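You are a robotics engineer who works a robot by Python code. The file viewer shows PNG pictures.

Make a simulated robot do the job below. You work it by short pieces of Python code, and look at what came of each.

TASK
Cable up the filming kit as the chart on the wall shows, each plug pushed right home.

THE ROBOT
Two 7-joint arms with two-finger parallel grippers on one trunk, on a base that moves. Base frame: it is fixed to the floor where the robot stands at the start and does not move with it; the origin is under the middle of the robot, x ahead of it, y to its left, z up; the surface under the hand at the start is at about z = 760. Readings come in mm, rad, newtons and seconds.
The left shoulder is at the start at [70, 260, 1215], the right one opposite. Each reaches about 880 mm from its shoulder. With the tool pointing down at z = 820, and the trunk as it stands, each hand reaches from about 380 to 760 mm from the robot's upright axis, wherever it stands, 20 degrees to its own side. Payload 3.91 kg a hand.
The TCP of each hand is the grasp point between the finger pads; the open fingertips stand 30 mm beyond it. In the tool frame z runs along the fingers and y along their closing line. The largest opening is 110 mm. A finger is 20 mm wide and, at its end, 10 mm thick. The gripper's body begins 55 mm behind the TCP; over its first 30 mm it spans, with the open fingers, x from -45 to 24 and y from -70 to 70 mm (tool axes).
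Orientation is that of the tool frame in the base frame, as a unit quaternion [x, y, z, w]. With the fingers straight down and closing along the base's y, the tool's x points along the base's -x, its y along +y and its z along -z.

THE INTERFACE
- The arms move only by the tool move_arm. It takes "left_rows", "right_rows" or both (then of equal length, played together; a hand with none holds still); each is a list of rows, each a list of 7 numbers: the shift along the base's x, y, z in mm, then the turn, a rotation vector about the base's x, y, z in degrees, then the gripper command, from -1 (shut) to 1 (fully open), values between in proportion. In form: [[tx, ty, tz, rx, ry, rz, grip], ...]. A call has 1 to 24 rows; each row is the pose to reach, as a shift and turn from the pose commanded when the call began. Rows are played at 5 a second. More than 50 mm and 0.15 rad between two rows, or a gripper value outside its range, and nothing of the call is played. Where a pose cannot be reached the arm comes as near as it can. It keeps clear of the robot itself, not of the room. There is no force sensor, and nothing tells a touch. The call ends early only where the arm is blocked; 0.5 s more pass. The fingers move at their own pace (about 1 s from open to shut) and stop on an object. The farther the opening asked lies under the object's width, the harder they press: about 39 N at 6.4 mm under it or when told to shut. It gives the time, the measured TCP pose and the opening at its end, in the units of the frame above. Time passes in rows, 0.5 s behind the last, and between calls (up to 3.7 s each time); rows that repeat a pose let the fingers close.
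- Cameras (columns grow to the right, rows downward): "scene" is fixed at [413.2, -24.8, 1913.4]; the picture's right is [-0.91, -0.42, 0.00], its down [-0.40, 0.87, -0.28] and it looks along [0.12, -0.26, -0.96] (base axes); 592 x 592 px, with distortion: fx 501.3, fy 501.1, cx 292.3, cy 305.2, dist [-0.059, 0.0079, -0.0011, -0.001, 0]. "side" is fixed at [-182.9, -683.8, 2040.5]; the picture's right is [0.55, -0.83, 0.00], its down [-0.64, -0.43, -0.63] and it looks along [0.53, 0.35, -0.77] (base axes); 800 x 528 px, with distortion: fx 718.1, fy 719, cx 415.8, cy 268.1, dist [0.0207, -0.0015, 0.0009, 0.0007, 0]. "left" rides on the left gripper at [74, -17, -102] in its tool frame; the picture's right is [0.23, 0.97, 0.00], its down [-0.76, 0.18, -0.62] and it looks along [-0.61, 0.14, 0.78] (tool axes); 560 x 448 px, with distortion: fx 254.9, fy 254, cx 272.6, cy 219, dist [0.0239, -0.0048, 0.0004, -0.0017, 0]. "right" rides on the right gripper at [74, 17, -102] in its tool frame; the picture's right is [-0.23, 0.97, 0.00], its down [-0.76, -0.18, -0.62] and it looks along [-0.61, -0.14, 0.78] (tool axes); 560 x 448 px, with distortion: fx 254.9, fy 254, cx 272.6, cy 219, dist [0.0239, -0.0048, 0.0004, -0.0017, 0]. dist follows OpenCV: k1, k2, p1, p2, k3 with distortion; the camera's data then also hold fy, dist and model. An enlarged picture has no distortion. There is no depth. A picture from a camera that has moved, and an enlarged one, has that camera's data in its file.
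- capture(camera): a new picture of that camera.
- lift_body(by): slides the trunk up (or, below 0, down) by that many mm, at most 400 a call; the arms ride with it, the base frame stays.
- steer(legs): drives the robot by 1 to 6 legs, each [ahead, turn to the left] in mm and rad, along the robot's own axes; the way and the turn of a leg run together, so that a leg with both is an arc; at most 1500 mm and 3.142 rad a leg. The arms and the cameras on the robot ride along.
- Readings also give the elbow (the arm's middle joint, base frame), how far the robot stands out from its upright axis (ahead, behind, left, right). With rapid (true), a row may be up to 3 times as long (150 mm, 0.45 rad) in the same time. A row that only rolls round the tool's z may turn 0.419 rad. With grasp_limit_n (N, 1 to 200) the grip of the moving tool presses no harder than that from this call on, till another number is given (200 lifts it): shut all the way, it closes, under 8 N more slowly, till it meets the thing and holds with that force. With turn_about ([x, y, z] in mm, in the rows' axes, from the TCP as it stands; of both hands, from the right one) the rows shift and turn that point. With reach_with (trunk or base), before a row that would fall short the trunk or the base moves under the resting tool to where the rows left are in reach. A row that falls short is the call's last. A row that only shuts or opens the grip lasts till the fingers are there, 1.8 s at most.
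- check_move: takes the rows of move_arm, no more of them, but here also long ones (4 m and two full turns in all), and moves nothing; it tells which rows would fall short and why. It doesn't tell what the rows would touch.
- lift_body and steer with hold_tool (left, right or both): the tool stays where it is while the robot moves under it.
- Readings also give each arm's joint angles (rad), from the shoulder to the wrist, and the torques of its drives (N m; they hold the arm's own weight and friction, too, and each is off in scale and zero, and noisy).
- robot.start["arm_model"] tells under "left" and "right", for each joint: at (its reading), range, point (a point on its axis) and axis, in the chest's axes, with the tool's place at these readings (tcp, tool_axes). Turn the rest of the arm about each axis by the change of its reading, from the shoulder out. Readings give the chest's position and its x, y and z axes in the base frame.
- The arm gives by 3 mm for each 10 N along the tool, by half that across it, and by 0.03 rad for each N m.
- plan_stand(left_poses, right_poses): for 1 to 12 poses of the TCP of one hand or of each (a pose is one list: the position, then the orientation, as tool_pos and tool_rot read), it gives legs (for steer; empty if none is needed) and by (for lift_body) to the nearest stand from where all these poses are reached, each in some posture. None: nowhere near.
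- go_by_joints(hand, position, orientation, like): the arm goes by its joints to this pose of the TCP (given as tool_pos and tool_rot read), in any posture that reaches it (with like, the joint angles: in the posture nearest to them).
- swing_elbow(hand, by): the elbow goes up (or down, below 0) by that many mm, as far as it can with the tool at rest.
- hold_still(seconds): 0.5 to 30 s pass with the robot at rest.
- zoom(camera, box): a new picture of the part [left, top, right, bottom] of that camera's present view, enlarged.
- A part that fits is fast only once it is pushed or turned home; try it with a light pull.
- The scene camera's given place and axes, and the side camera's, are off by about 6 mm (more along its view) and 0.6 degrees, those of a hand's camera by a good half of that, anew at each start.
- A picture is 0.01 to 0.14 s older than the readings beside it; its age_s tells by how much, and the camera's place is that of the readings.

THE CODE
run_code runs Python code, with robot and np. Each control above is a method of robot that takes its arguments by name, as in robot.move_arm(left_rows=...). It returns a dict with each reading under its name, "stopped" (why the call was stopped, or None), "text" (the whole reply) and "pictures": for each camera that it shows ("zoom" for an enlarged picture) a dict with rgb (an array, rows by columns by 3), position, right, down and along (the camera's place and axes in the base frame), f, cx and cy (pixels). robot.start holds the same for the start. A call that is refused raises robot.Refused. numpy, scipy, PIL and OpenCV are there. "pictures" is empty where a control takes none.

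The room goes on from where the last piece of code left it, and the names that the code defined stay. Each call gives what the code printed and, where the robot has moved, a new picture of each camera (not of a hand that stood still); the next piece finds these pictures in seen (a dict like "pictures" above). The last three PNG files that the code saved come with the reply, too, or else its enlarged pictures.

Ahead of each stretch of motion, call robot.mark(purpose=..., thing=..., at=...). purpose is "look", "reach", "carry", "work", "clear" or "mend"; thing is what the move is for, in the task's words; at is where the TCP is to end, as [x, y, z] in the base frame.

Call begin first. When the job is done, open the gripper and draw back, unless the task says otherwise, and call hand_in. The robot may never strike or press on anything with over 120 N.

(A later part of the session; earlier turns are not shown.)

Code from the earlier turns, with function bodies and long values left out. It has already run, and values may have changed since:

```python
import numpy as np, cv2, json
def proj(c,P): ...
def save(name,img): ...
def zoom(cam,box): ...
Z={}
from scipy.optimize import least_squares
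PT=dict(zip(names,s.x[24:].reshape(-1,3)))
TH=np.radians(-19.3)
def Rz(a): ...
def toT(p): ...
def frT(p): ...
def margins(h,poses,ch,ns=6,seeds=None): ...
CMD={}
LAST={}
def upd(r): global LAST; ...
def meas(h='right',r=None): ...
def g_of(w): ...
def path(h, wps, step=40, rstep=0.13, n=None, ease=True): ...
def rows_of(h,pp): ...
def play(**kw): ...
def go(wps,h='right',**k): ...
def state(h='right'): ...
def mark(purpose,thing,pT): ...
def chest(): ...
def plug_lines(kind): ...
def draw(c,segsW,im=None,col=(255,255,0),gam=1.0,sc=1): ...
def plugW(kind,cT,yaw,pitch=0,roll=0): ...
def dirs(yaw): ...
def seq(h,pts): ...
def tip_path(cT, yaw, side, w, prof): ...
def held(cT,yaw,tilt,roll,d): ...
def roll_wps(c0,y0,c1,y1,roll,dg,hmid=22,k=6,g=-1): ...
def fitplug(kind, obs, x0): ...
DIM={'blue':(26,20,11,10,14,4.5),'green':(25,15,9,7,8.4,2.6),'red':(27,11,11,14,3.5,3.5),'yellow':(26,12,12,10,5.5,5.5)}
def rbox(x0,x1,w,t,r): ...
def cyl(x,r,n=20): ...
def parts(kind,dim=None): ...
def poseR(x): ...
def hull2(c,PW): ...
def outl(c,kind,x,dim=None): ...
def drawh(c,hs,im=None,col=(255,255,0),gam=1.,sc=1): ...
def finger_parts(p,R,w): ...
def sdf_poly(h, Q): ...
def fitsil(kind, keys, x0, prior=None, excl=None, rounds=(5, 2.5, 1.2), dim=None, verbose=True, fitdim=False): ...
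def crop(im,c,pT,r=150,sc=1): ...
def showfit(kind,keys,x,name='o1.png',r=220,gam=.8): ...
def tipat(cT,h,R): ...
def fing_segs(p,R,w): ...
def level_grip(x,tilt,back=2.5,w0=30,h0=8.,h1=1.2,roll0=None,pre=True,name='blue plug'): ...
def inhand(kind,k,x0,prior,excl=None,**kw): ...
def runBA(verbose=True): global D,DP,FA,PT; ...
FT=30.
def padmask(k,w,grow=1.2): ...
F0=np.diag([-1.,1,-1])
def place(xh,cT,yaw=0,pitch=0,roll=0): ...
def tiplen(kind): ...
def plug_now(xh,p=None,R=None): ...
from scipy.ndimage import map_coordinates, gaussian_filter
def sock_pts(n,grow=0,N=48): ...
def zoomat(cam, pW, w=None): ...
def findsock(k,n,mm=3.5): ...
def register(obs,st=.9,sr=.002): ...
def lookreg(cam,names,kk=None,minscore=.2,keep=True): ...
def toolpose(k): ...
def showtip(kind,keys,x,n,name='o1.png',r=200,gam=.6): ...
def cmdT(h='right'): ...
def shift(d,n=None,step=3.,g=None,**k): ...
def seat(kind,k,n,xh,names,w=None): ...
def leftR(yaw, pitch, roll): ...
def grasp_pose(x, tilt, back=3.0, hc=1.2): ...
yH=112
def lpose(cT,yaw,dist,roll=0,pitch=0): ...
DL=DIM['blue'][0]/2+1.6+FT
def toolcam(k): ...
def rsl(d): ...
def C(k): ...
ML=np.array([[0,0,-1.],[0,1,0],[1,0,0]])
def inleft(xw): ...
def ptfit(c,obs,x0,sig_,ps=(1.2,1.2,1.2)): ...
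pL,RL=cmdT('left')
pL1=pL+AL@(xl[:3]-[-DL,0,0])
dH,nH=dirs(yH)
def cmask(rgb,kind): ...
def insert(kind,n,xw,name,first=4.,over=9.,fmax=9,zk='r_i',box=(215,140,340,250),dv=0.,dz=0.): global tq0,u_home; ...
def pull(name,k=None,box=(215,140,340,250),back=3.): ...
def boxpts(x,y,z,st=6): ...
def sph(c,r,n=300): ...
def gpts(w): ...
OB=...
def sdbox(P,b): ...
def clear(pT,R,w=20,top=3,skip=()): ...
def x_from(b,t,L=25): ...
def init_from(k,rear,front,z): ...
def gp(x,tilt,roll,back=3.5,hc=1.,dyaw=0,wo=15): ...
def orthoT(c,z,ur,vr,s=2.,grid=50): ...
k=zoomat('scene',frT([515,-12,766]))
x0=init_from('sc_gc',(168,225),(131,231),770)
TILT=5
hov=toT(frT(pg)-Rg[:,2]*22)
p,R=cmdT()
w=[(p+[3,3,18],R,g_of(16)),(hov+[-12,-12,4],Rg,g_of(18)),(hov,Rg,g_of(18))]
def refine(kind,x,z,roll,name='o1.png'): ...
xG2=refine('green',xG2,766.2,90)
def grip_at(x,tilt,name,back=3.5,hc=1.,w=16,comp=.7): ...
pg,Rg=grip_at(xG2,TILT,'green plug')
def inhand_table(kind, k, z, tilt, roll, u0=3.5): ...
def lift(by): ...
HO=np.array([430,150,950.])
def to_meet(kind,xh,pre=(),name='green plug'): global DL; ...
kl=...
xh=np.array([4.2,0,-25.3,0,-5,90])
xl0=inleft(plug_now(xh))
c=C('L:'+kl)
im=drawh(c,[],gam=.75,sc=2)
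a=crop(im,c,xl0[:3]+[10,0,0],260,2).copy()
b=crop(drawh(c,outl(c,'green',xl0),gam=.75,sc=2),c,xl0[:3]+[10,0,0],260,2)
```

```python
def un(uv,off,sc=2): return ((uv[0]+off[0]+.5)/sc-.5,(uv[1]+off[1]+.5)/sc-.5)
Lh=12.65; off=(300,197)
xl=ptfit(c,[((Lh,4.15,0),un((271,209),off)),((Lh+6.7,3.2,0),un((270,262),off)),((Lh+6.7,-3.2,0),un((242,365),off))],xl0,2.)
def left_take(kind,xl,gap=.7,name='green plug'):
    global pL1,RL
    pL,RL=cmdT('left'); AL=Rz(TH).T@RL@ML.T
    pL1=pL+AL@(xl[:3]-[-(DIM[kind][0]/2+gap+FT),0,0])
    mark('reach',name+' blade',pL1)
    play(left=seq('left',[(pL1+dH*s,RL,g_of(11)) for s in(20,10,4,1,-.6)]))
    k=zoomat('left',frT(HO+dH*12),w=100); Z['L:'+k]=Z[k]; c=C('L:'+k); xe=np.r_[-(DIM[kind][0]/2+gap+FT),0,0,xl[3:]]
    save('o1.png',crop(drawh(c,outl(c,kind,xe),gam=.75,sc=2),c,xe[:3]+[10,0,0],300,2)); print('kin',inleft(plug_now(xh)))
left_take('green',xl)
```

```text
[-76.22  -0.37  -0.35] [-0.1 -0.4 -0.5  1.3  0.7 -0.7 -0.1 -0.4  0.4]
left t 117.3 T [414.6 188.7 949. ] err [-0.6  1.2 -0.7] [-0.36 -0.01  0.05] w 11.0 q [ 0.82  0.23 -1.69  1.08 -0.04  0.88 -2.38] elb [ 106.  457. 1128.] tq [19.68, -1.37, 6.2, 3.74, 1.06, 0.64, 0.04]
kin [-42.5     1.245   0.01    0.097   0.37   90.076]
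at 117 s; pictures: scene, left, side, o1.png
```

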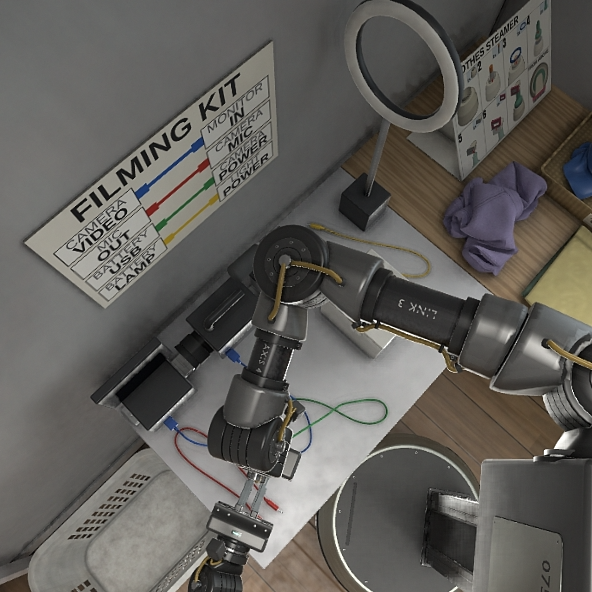

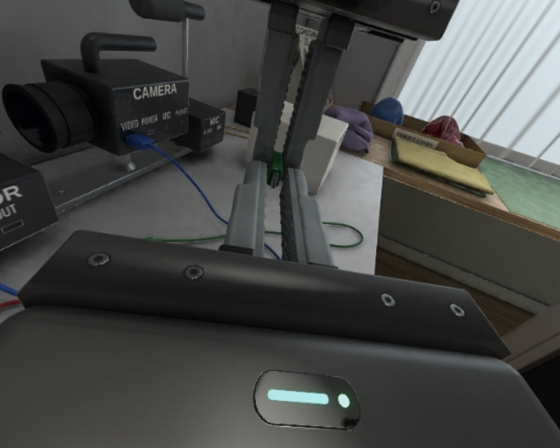

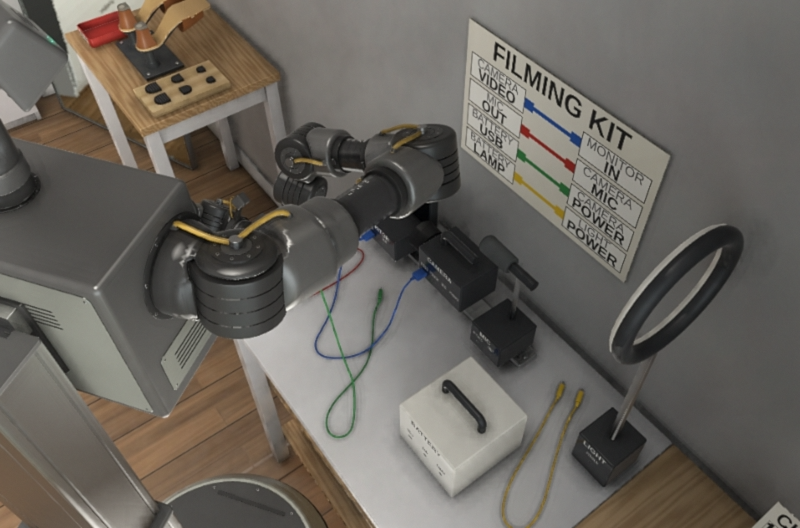

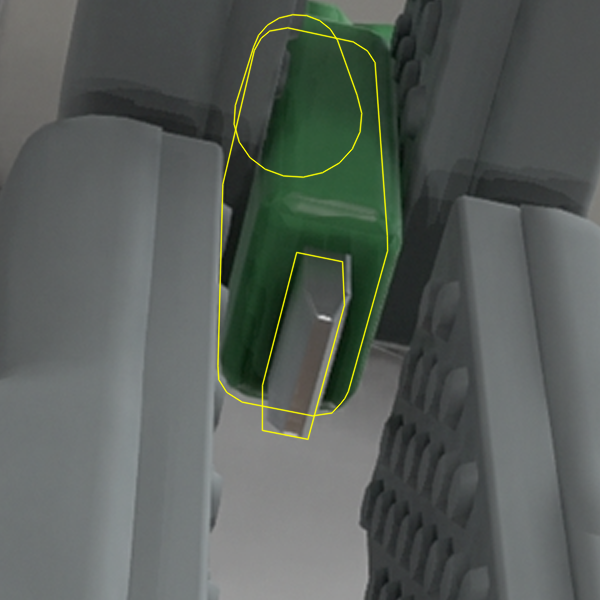

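```python
def left_turn(kind,wR,name='green plug',key='r_h5',sgn=1):
    p,R=cmdT('left'); mark('work',name+', quarter turn',p)
    go([(p,R,-1)],h='left',n=1,grasp_limit_n=200); w=LAST['left_gripper_width']
    if not(.8<w<8): print('no blade in the left hand'); return None
    pR,RR=cmdT(); go([(pR,RR,g_of(wR))],n=1)
    play(left=seq('left',[(p,leftR(yH,0,r*sgn),-1) for r in(8,24,43,62,78,87,90)]))
    Z[key]=zoom('right',[215,138,330,230])
    return inhand(kind,key,[xh[0],0,xh[2],0,xh[4],0],[5,5,2,3,1.5,3],rounds=(3,1.5,.7),excl=padmask(key,LAST['right_gripper_width'],.9))
xh2=left_turn('green',24)
```

```text
left t 117.9 T [414.4 188.8 948.9] err [-0.8  1.2 -0.8] [-0.33  0.06  0.22] w 1.1 q [ 0.82  0.23 -1.69  1.08 -0.04  0.88 -2.38] elb [ 106.  457. 1128.] tq [20.03, -1.72, 6.37, 3.43, 1.25, 0.6, 0.02]
right t 118.7 T [432.4 143.1 973.9] err [-0.4  0.  -0.8] [-0.05  0.2   0.14] w 23.7 q [ 1.36  0.39 -1.82  1.88 -1.22 -0.29  1.67] elb [ 560.  -70. 1302.] tq [22.14, 0.49, 5.62, 1.52, 0.19, 0.05, 0.06]
left t 120.5 T [415.1 188.5 949. ] err [-0.1  0.9 -0.7] [0.27 0.19 0.14] w 1.1 q [ 0.73  0.2  -1.34  1.02 -0.58  0.82 -1.19] elb [  95.  438. 1108.] tq [19.16, -1.62, 5.88, 4.73, 0.64, 0.89, -0.03]
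green [  2.52  -1.18 -24.67  -0.28  -4.85  -0.68] dim [25.3 12.3  7.4] {'T:r_h5': (195, 0.09)}
at 121 s; pictures: scene, right, left, side, o1.png
```

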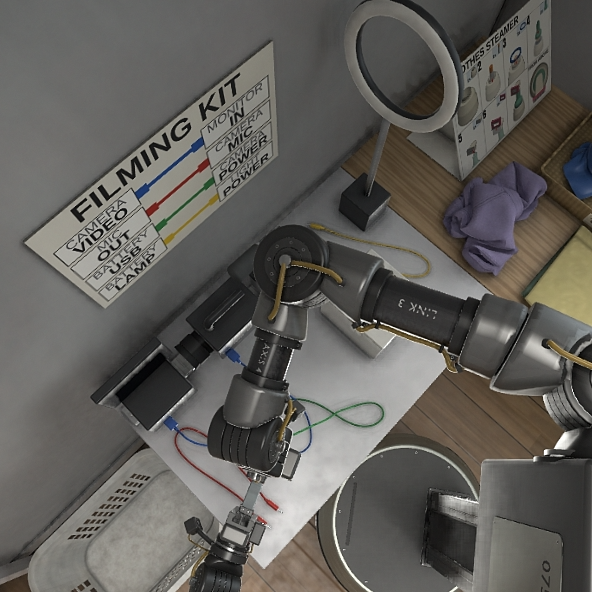

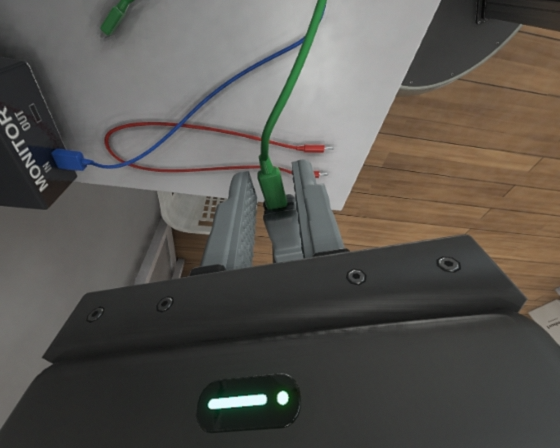

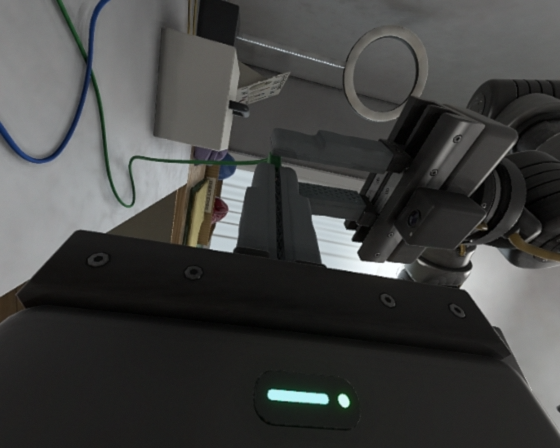

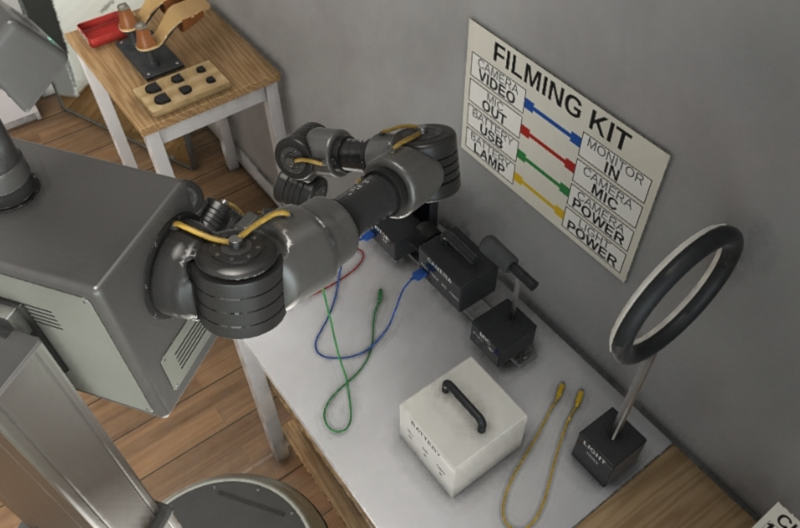

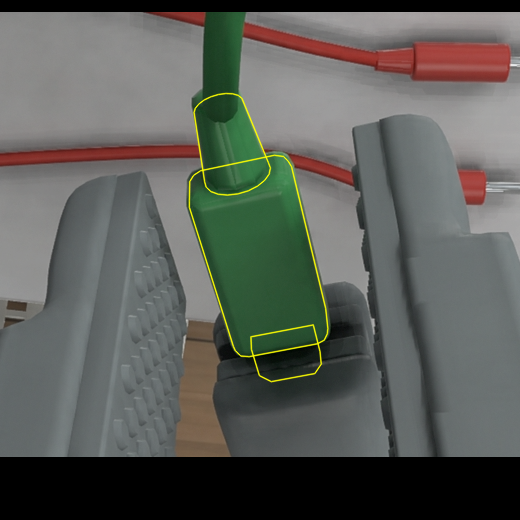

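```python
def right_retake(kind,xh2,wlim,name='green plug',du=0.):
    pR,RR=cmdT(); AR=Rz(TH).T@RR@F0; p=pR+AR@[du,xh2[1]*.9,0]
    mark('reach',name,p)
    go([(p,RR,None)],n=1); go([(p,RR,-1)],n=1,grasp_limit_n=200)
    if not(wlim[0]<LAST['right_gripper_width']<wlim[1]): print('odd width'); return False
    pL2,RL2=cmdT('left'); mark('clear',name,pL2+dH*70)
    play(left=seq('left',[(pL2,RL2,g_of(14))]*3+[(pL2+dH*10,RL2,g_of(20)),(pL2+dH*28,RL2,g_of(30))]))
    return True
if right_retake('green',xh2,(10,14)):
    kl5=zoomat('left',frT(HO+dH*5)); Z['r_h6']=zoom('right',[222,135,322,225])
    xc=inhand('green','r_h6',[2.5,0,-24.8,0,-5,0],[5,.2,1,.5,.1,3],excl=padmask('r_h6',LAST['right_gripper_width']),rounds=(2,1,.6))
    tp,Rt=meas(); c=C(kl5); xw=plug_now(xc)
    im=drawh(c,outl(c,'green',xw),gam=.7,sc=2); im=draw(c,fing_segs(tp,Rt,LAST['right_gripper_width']),im=im,col=(0,255,255),sc=2); save('o2.png',np.hstack([crop(drawh(c,[],gam=.7,sc=2),c,xw[:3],330,2),crop(im,c,xw[:3],330,2)]))
```

```text
right t 121.0 T [432.9 143.5 973.7] err [-0.9  0.1 -1. ] [-0.05  0.2   0.14] w 23.7 q [ 1.36  0.38 -1.82  1.88 -1.22 -0.29  1.67] elb [ 560.  -70. 1302.] tq [22.21, -0.13, 5.75, 1.34, 0.26, 0.17, 0.02]
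right t 121.8 T [433.  143.8 973.6] err [-0.8  0.4 -1.1] [-0.05  0.2   0.14] w 11.7 q [ 1.36  0.38 -1.82  1.87 -1.22 -0.28  1.66] elb [ 560.  -70. 1302.] tq [21.81, 0.86, 5.69, 1.54, 0.23, 0.05, 0.05]
left t 123.6 T [404.6 215.2 948.2] err [-0.1  1.7 -1.5] [0.25 0.27 0.22] w 30.3 q [ 0.74  0.25 -1.34  1.02 -0.59  0.87 -1.2 ] elb [  87.  453. 1115.] tq [19.68, -1.89, 6.14, 4.18, 0.62, 1.02, -0.02]
green [  5.09  -0.29 -28.2   -0.02  -5.    -0.09] dim [25.3 12.3  7.4] {'T:r_h6': (113, 0.04)}
at 124 s; pictures: scene, right, left, side, o1.png, o2.png
```

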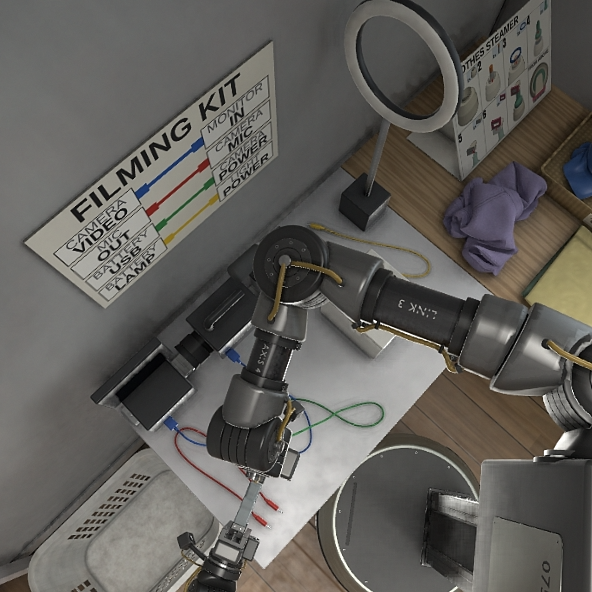

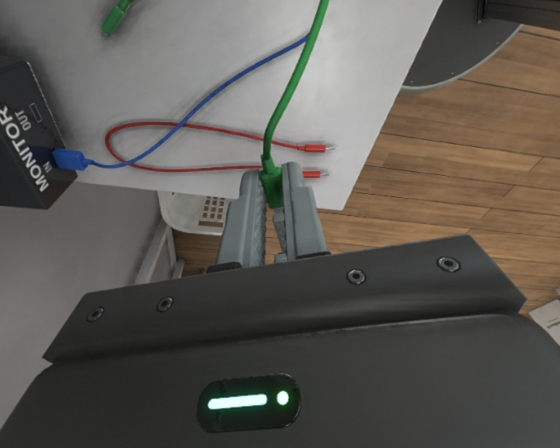

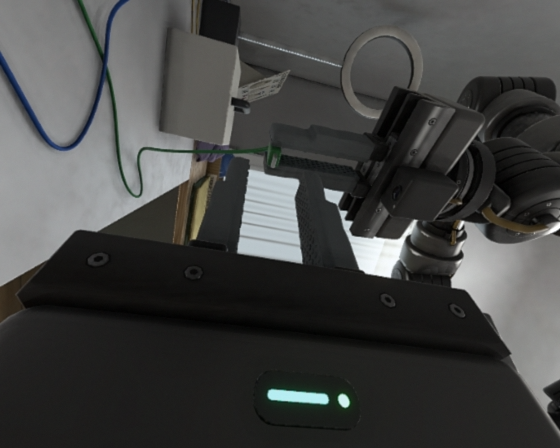

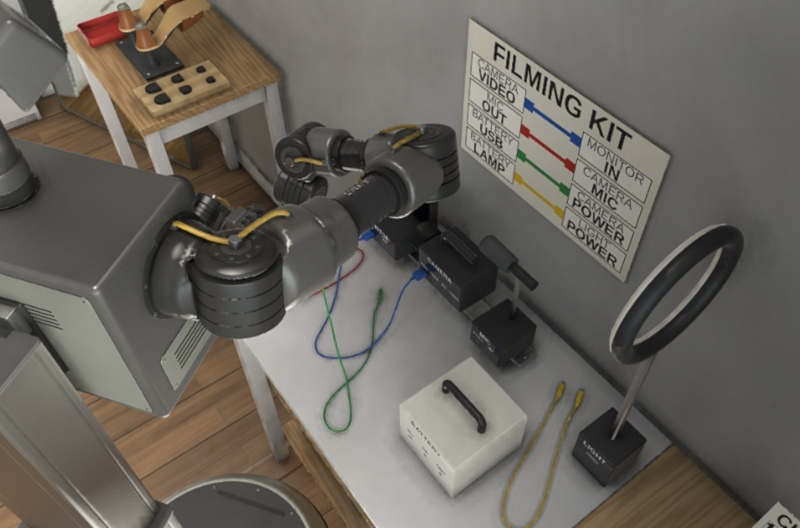

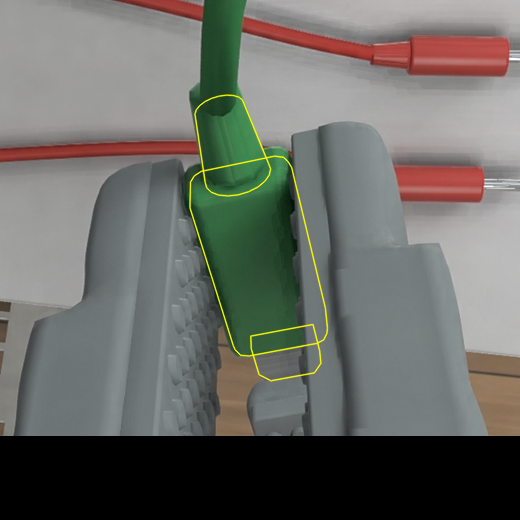

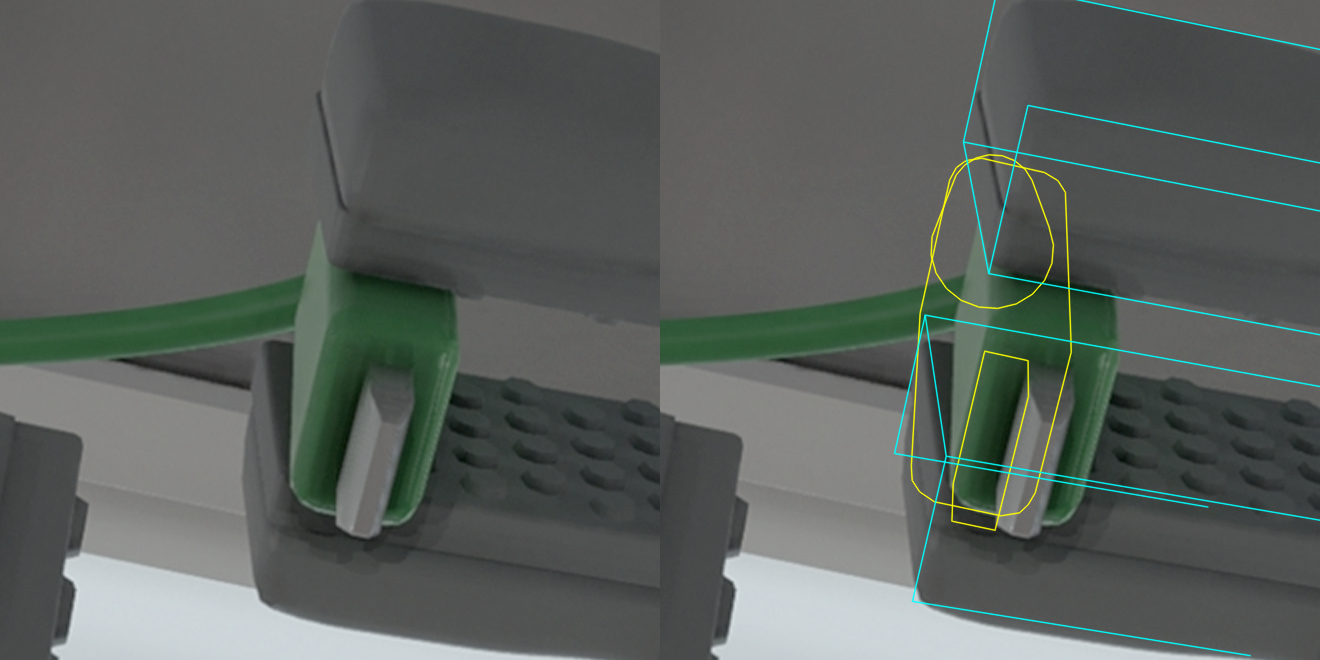

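```python
def seat2(kind,kr,klz,xw_crop,tips,corner,x0,r=330):
    # tips: crop pixels of the blade end's near and far corner; corner: near finger's inner front tip corner
    c=C(klz); off=(proj(c,frT(xw_crop[:3]))[0]*2).astype(int)-r; tp,Rt=meas(); w=LAST['right_gripper_width']
    dq=np.array(un(corner,off))-proj(c,tp+Rt@[-FA[0],-(w/2+FA[2]),FA[1]])[0]; print('left image offset',dq)
    x=np.array(x0,float); Z['T:'+kr]=Z[kr]; hw=DIM[kind][4]/2-1
    for it in range(3):
        x=fitsil(kind,['T:'+kr],x,prior=[5,.2,.02,.5,.05,3],excl={'T:'+kr:padmask(kr,w)},rounds=(1.5,.7),verbose=False)
        def rs(z):
            y=x.copy(); y[2]=z[0]; y[0]+=-(z[0]-x[2])*.62; xw=plug_now(y); R=poseR(xw)
            return np.concatenate([proj(c,frT(xw[:3]+R@[tiplen(kind),s*hw,0]))[0]+dq-un(t,off) for s,t in zip((-1,1),tips)])
        s=least_squares(rs,[x[2]]); x[0]+=-(s.x[0]-x[2])*.62; x[2]=s.x[0]
    print(x,np.round(s.fun,1)); showfit(kind,['T:'+kr],x,r=260); return x
xh=seat2('green','r_h6',kl5,xw,[(381,421),(362,535)],(331,262),[3.2,0,-25.5,0,-5,0])
S=toT(PT['camPOW']); pre=S-[tiplen('green')+10,0,0]
w=[(*place(xh,[470,90,935],75),-1),(*place(xh,[540,15,890],22),-1),(*place(xh,pre-[24,2,-4]),-1)]
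pr=path('right',w,step=30,rstep=.14)+seq('right',[(*place(xh,pre-[s,0,0]),-1) for s in(11,3,0)])
pL2,RL2=cmdT('left'); pl=path('left',[(pL2+dH*25,leftR(yH,0,0),g_of(30))],n=9); pl+=[pl[-1]]*(len(pr)-len(pl))
print(len(pr),robot.check_move(left_rows=rows_of('left',pl),right_rows=rows_of('right',pr))['text'])
print(clear(*place(xh,S-[12.65,0,0]),12),clear(*place(xh,S-[12.65,0,0]),19))
```

```text
left image offset [-4.417  1.854]
[  2.846   0.067 -25.028  -0.156  -5.002   0.355] [ 1.2  1.3 -1.8 -5.1]
18 every row is in reach
[(4.9, 'finger', 'camera'), (6.8, 'finger', 'plugVID'), (9.1, 'finger', 'cableVID')] [(3.3, 'finger', 'plugVID'), (4.9, 'finger', 'camera'), (9.1, 'finger', 'cableVID')]
at 124 s; pictures: scene, side, o1.png
```

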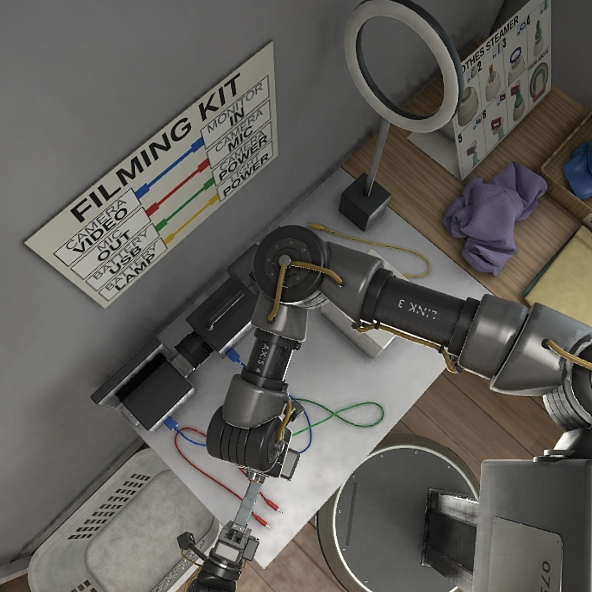

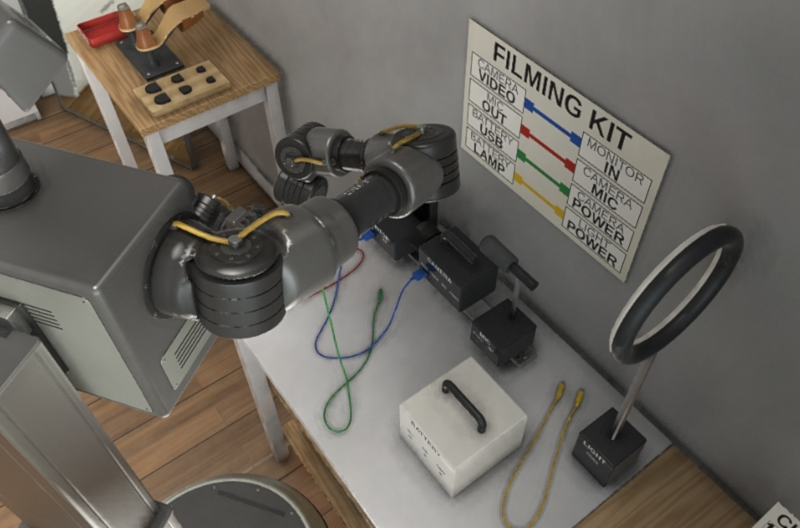

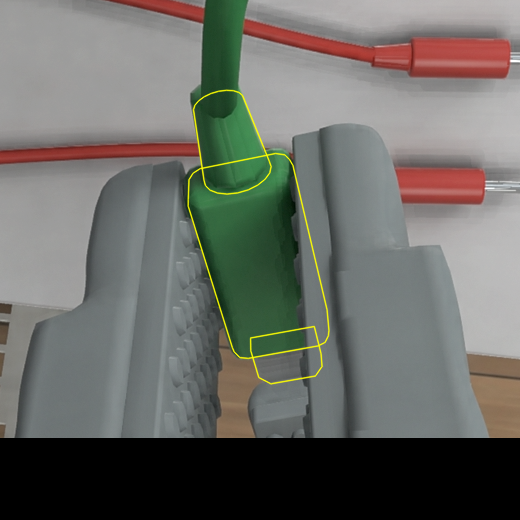

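```python
mark('carry','green plug',place(xh,pre)[0])
play(left=pl,right=pr)
def findsock(k,n,mm=3.5):
    c=C(k); g=gaussian_filter(c['rgb'].astype(float).mean(2),.7); sc=c['f']/np.linalg.norm(PT[n]-c['position'])
    dark=n.startswith('bat')
    q0,qi,qo=[proj(c,sock_pts(n,gr)) for gr in((-.7,-1.4,.5) if dark else (0,-.9,.9))]
    def score(d):
        f=lambda q:map_coordinates(g,[(q[None,:,1]+d[:,1:]),(q[None,:,0]+d[:,:1])],order=1,mode='nearest')
        a=(f(qo)-f(q0)) if dark else f(q0)-np.maximum(f(qi),f(qo))
        return np.tanh(a/(60 if dark else 25)).mean(1)
    r=mm*sc; G=np.array([(a,b) for a in np.arange(-r,r,.7) for b in np.arange(-r,r,.7)]); s=score(G); d=G[s.argmax()]
    G=d+np.array([(a,b) for a in np.arange(-2,2.01,.2) for b in np.arange(-2,2.01,.2)]); s=score(G); wt=np.maximum(s-s.max()+.07*abs(s.max()),0)+1e-12; d=(G*wt[:,None]).sum(0)/wt.sum()
    return proj(c,PT[n])[0]+d, s.max(), d/sc
Z['r_p1']=zoom('right',[215,140,340,250]); kl=zoomat('left',PT['camPOW'])
a=lookreg('right',['camPOW','camPH','monOUT','micPH'],{'camPOW':'r_p1'},keep=False)
b=lookreg('left',['camPOW','monOUT'],{'camPOW':kl},keep=False); save('o2.png',np.hstack([a,b]))
xw=plug_now(xh,*toolpose('r_p1')); print('plug',xw,'tip',xw[:3]+poseR(xw)[:,0]*tiplen('green')-S)
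showtip('green',['r_p1',kl],xw,'camPOW')
```

```text
Traceback (most recent call last):
  File "code94", line 3, in <module>
    play(left=pl,right=pr)
    ~~~~^^^^^^^^^^^^^^^^^^
  File "code22", line 33, in play
    r=upd(robot.move_arm(**{h+'_rows':rows_of(h,pp[i:i+24]) for h,pp in kw.items()},**opts))
          ~~~~~~~~~~~~~~^^^^^^^^^^^^^^^^^^^^^^^^^^^^^^^^^^^^^^^^^^^^^^^^^^^^^^^^^^^^^^^^^^^
Refused: row 2 steps farther than a row can; nothing moved
at 124 s; pictures: scene, side
```

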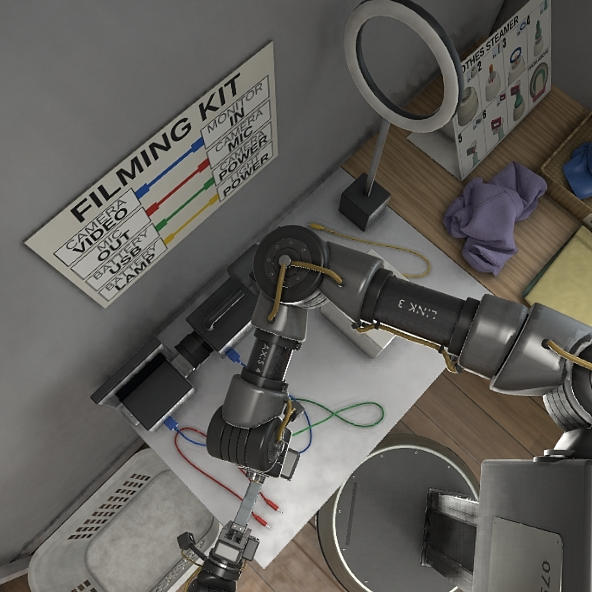

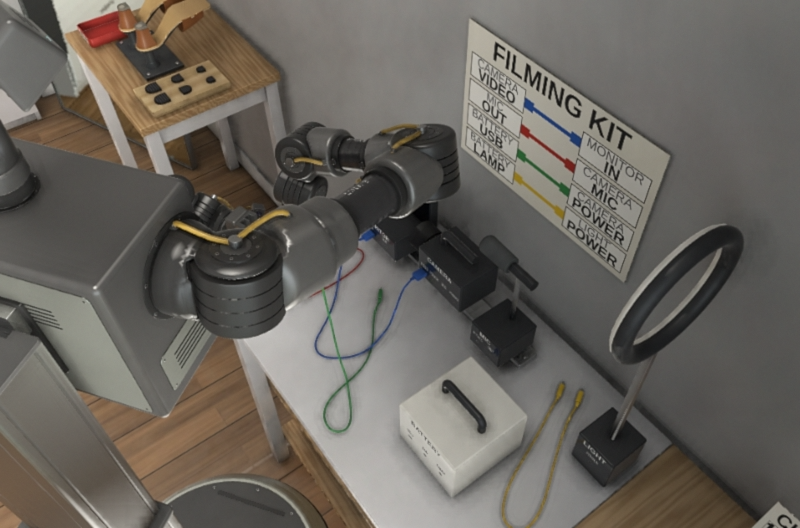

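```python
pl=path('left',[(pL2+dH*25,leftR(yH,0,0),g_of(30))],n=14); pl+=[pl[-1]]*(len(pr)-len(pl))
mark('carry','green plug',place(xh,pre)[0])
play(left=pl,right=pr)
def findsock(k,n,mm=3.5):
    c=C(k); g=gaussian_filter(c['rgb'].astype(float).mean(2),.7); sc=c['f']/np.linalg.norm(PT[n]-c['position'])
    dark=n.startswith('bat')
    q0,qi,qo=[proj(c,sock_pts(n,gr)) for gr in((-.7,-1.4,.5) if dark else (0,-.9,.9))]
    def score(d):
        f=lambda q:map_coordinates(g,[(q[None,:,1]+d[:,1:]),(q[None,:,0]+d[:,:1])],order=1,mode='nearest')
        a=(f(qo)-f(q0)) if dark else f(q0)-np.maximum(f(qi),f(qo))
        return np.tanh(a/(60 if dark else 25)).mean(1)
    r=mm*sc; G=np.array([(a,b) for a in np.arange(-r,r,.7) for b in np.arange(-r,r,.7)]); s=score(G); d=G[s.argmax()]
    G=d+np.array([(a,b) for a in np.arange(-2,2.01,.2) for b in np.arange(-2,2.01,.2)]); s=score(G); wt=np.maximum(s-s.max()+.07*abs(s.max()),0)+1e-12; d=(G*wt[:,None]).sum(0)/wt.sum()
    return proj(c,PT[n])[0]+d, s.max(), d/sc
Z['r_p1']=zoom('right',[215,140,340,250]); kl=zoomat('left',PT['camPOW'])
a=lookreg('right',['camPOW','camPH','monOUT','micPH'],{'camPOW':'r_p1'},keep=False)
b=lookreg('left',['camPOW','monOUT'],{'camPOW':kl},keep=False); save('o2.png',np.hstack([a,b]))
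xw=plug_now(xh,*toolpose('r_p1')); print('plug',xw,'tip',xw[:3]+poseR(xw)[:,0]*tiplen('green')-S)
showtip('green',['r_p1',kl],xw,'camPOW')
```

```text
left t 127.5 T [394.  238.  948.1] err [-1.4  1.3 -1.6] [-0.08  0.21  0.28] w 30.3 q [ 0.84  0.32 -1.72  1.09 -0.01  0.95 -2.36] elb [  84.  486. 1139.] tq [19.73, -0.06, 6.42, 3.44, 1.09, 0.62, -0.02]
right t 127.5 T [615.1   9.4 886.6] err [-1.6 -2.8  0.3] [ 0.66 -0.18  0.14] w 12.0 q [ 1.15  0.7  -1.72  1.44 -1.09 -0.35  2.87] elb [ 561. -196. 1254.] tq [22.03, 3.51, 5.17, 1.31, 0.06, -0.02, 0.07]
  camPOW 0.37 [0.16 0.33];  camPH 0.93 [-0.01  0.46];  monOUT 0.93 [ 0.76 -0.24];  micPH 0.77 [-0.23  0.47];
right reg [-0.11 -0.32  0.5 ] [ 0.3 -0.  -1.3] res [-0.1 -0.3 -0.1 -0.4  0.1  0.2  0.   0.3]
  camPOW 0.87 [ 1.21 -0.36];  monOUT 0.94 [ 1.29 -1.1 ];
left reg [-0.2   0.61 -0.43] [-0.7  0.7  1.7] res [-0.1 -0.4  0.   0.4]
plug [620.839  11.158 861.015   0.121   0.074   0.615] tip [-10.937  -0.995  -0.581]
at 128 s; pictures: scene, right, left, side, o2.png, o1.png
```

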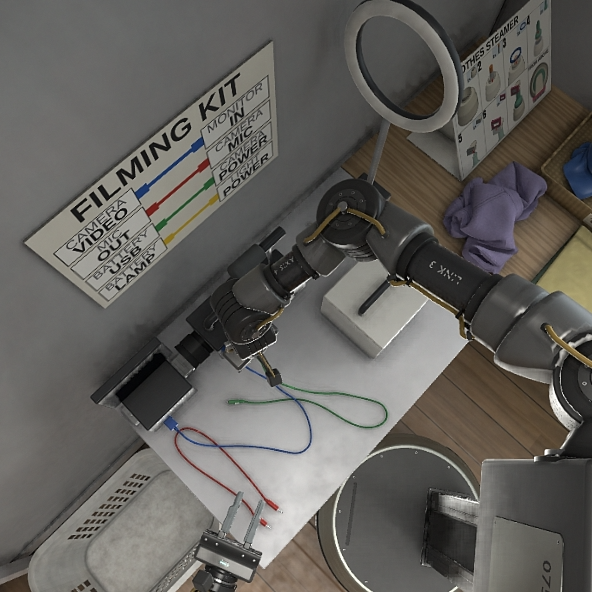

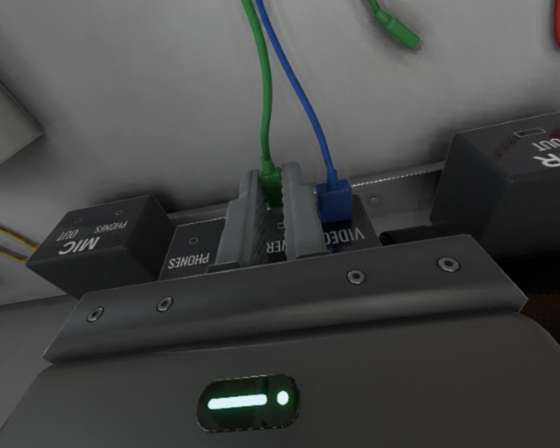

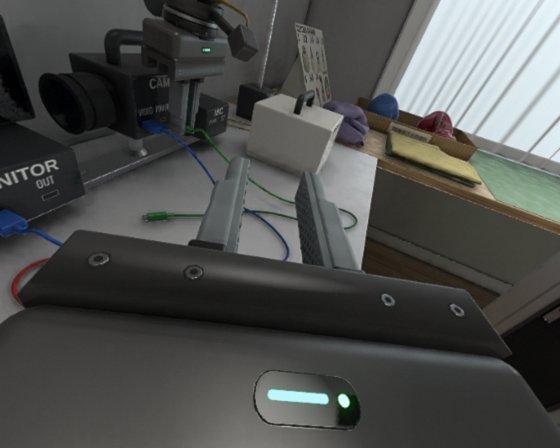

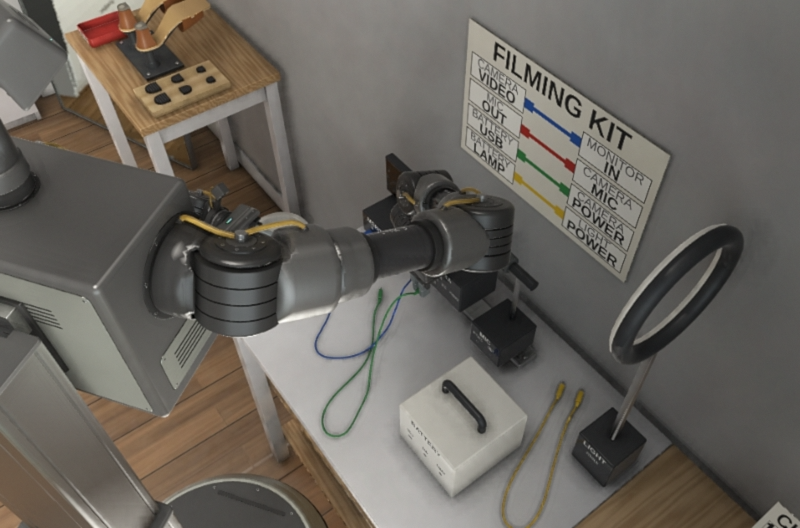

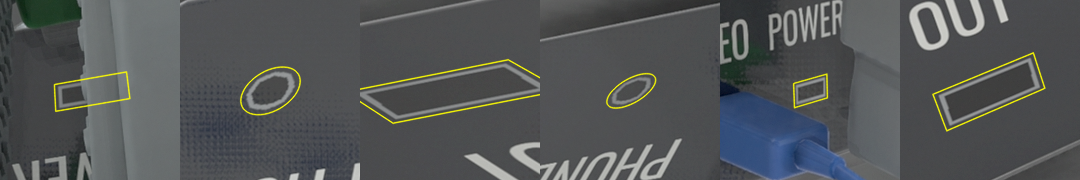

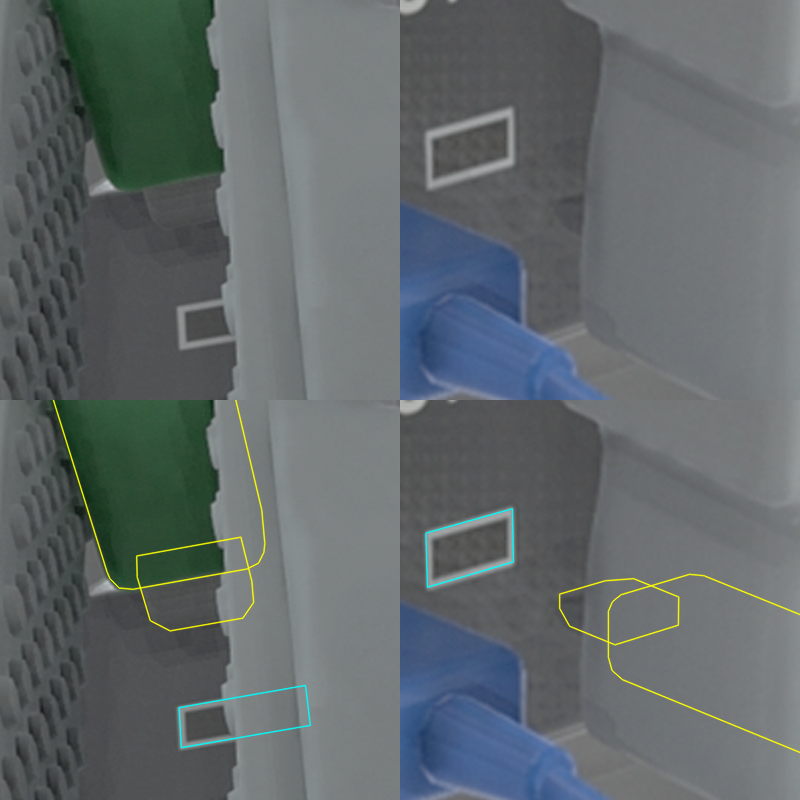

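```python
ok=insert('green','camPOW',xw,'green plug into camera POWER',first=4,over=9,zk='r_p2',dv=.2,dz=.3)
```

```text
right t 129.0 T [628.   11.9 886.4] err [-3.5 -1.6 -0.8] [0.59 0.16 0.27] w 12.0 q [ 1.16  0.68 -1.71  1.38 -1.08 -0.31  2.82] elb [ 559. -195. 1258.] tq [24.23, 6.91, 5.79, -0.67, 0.32, -1.2, 0.06]
F [ 5.7 -1.   0.5] depth by reading 1.9
right t 130.2 T [634.3  12.2 887.9] err [-9.1 -1.2  0.7] [0.34 0.93 0.37] w 11.5 q [ 1.16  0.68 -1.71  1.34 -1.09 -0.28  2.79] elb [ 557. -188. 1256.] tq [29.83, 8.42, 7.36, -3.78, 1.85, -2.94, -0.03]
F [15.5  1.   0.9] short of home by reading -1.5
at 130 s; pictures: scene, right, left, side, 342_zoom.png, 344_zoom.png
```

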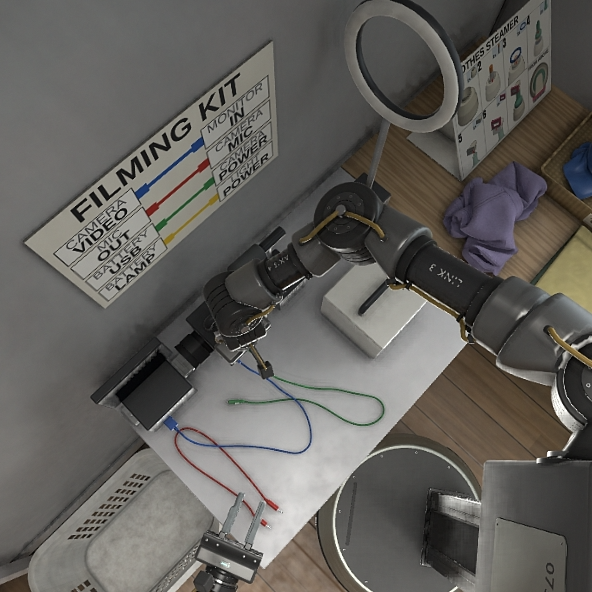

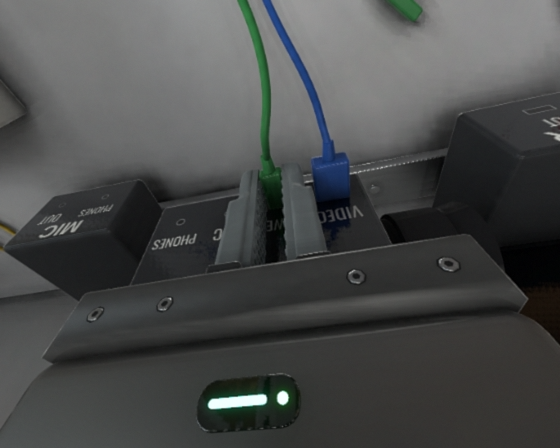

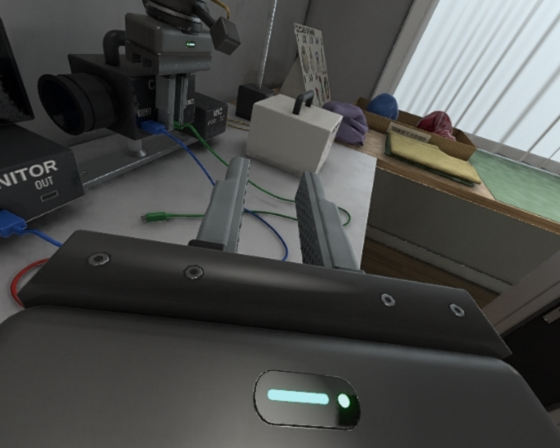

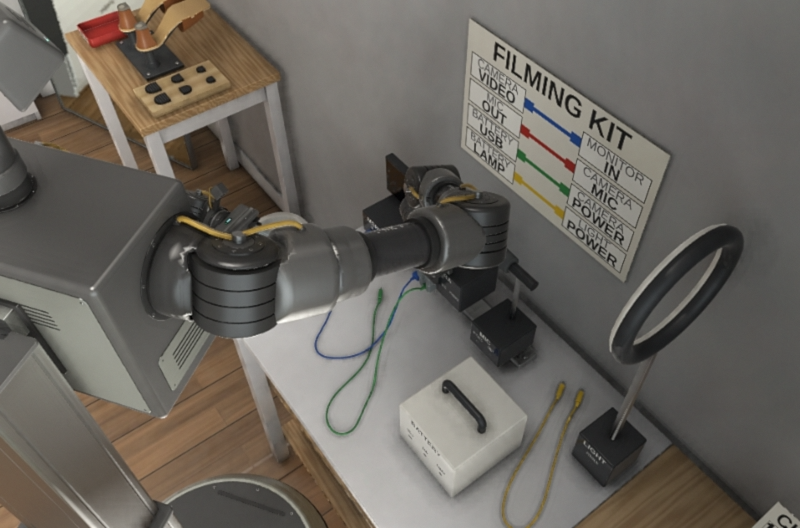

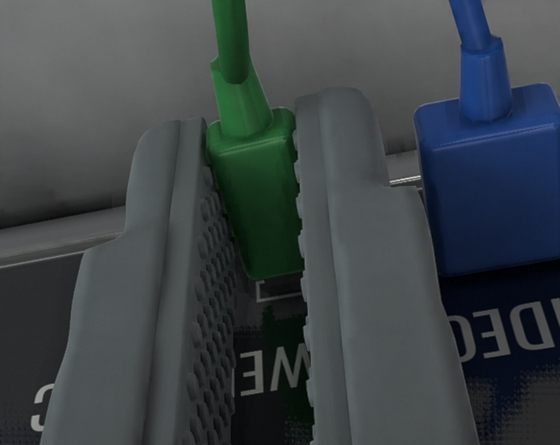

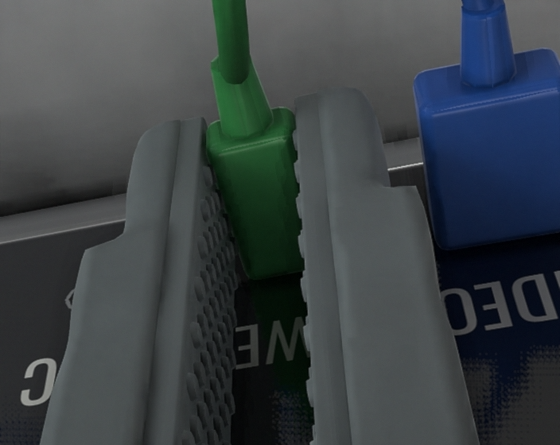

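```python
pull('green plug','r_p3',back=3.8)
save('o2.png',np.hstack([(255*(Z[k]['rgb']/255.)**.6) for k in('r_p2b','r_p3')]))
OB['plugPOW']=((616,651),(6,19),(857,866))
k=zoomat('scene',frT([580,112,766])); k2=zoomat('left',frT([580,112,766])); k3=zoomat('side',frT([580,112,766]))
xG1=fitsil('green',[k,k2,k3],[580.3,112.5,766.2,48,0,90],prior=[5,5,1,10,2,5],rounds=(4,2,.8)); showfit('green',[k,k2,k3],xG1,r=170)
for tilt in(0,5,10,15):
    x_=np.array([3,0,-25,0,-tilt,0.]); p,R=place(x_,[415.5-12.65,-217,805]); p2,_=place(x_,[415.5-45,-217,805])
    m,Q,pts=margins('right',[(frT(p),R),(frT(p2),R)],chest(),seeds=[np.array([.7,1.1,-1.6,2.2,-1,-1,2.7]),np.array([-.3,1.2,-.4,2.2,-.7,-.9,2.3]),np.array([.3,1.,-1.,2.2,-.9,-1,2.5])]); print(tilt,clear(p,R,18),np.round(m,2),np.round(Q[1],2),np.round(toT(pts[1,3])))
for tilt,roll in((0,0),(0,-4),(2,-4)):
    p,R,dep=gp(xG1,tilt,roll); print(tilt,roll,dep,clear(p,R,16))
```

```text
right t 131.2 T [633.7  12.4 887.5] err [ 3.2 -1.1  0.3] [ 0.36 -0.46  0.01] w 11.5 q [ 1.16  0.69 -1.7   1.38 -1.09 -0.33  2.82] elb [ 561. -192. 1260.] tq [19.88, 1.0, 5.25, 3.01, 0.0, 1.01, 0.04]
F [-4.7  1.4 -0.6] moved back by reading 0.6
green [581.39 112.14 766.64  47.89  -0.31  83.52] dim [25.3 12.3  7.4] {'sc_a46': (189, 0.22), 'l_a47': (173, 0.16), 'side_a48': (111, 0.29)}
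0 [(3.1, 'finger', 'battery'), (7.0, 'rail', 'battery'), (14.0, 'box', 'battery')] [0.47 0.44] [-0.15  1.09 -0.79  2.07 -0.89 -0.85  2.52] [ 384. -449. 1192.]
5 [(4.7, 'finger', 'battery'), (8.5, 'rail', 'battery'), (15.3, 'box', 'battery')] [0.47 0.41] [-0.28  1.06 -0.69  2.1  -0.75 -0.97  2.38] [ 359. -460. 1186.]
10 [(4.4, 'finger', 'battery'), (11.0, 'rail', 'battery'), (17.2, 'box', 'battery')] [0.44 0.39] [-0.39  1.04 -0.68  2.12 -0.46 -1.06  2.13] [ 338. -470. 1186.]
15 [(4.1, 'finger', 'battery'), (16.2, 'rail', 'battery'), (19.6, 'box', 'battery')] [0.42 0.38] [ 0.16  1.15 -1.61  2.13  0.21 -1.12  1.99] [ 416. -435. 1206.]
0 0 24.356499137289916 [(4.8, 'housing', 'cableVID'), (7.2, 'housing', 'plugVID'), (7.2, 'rail', 'cableVID')]
0 -4 25.496510680430116 [(9.9, 'housing', 'cableVID'), (11.1, 'rail', 'cableVID'), (14.1, 'housing', 'plugVID')]
2 -4 25.842973299108095 [(7.3, 'housing', 'cableVID'), (9.0, 'rail', 'cableVID'), (14.1, 'housing', 'plugVID')]
at 131 s; pictures: scene, left, side, o2.png, o1.png
```

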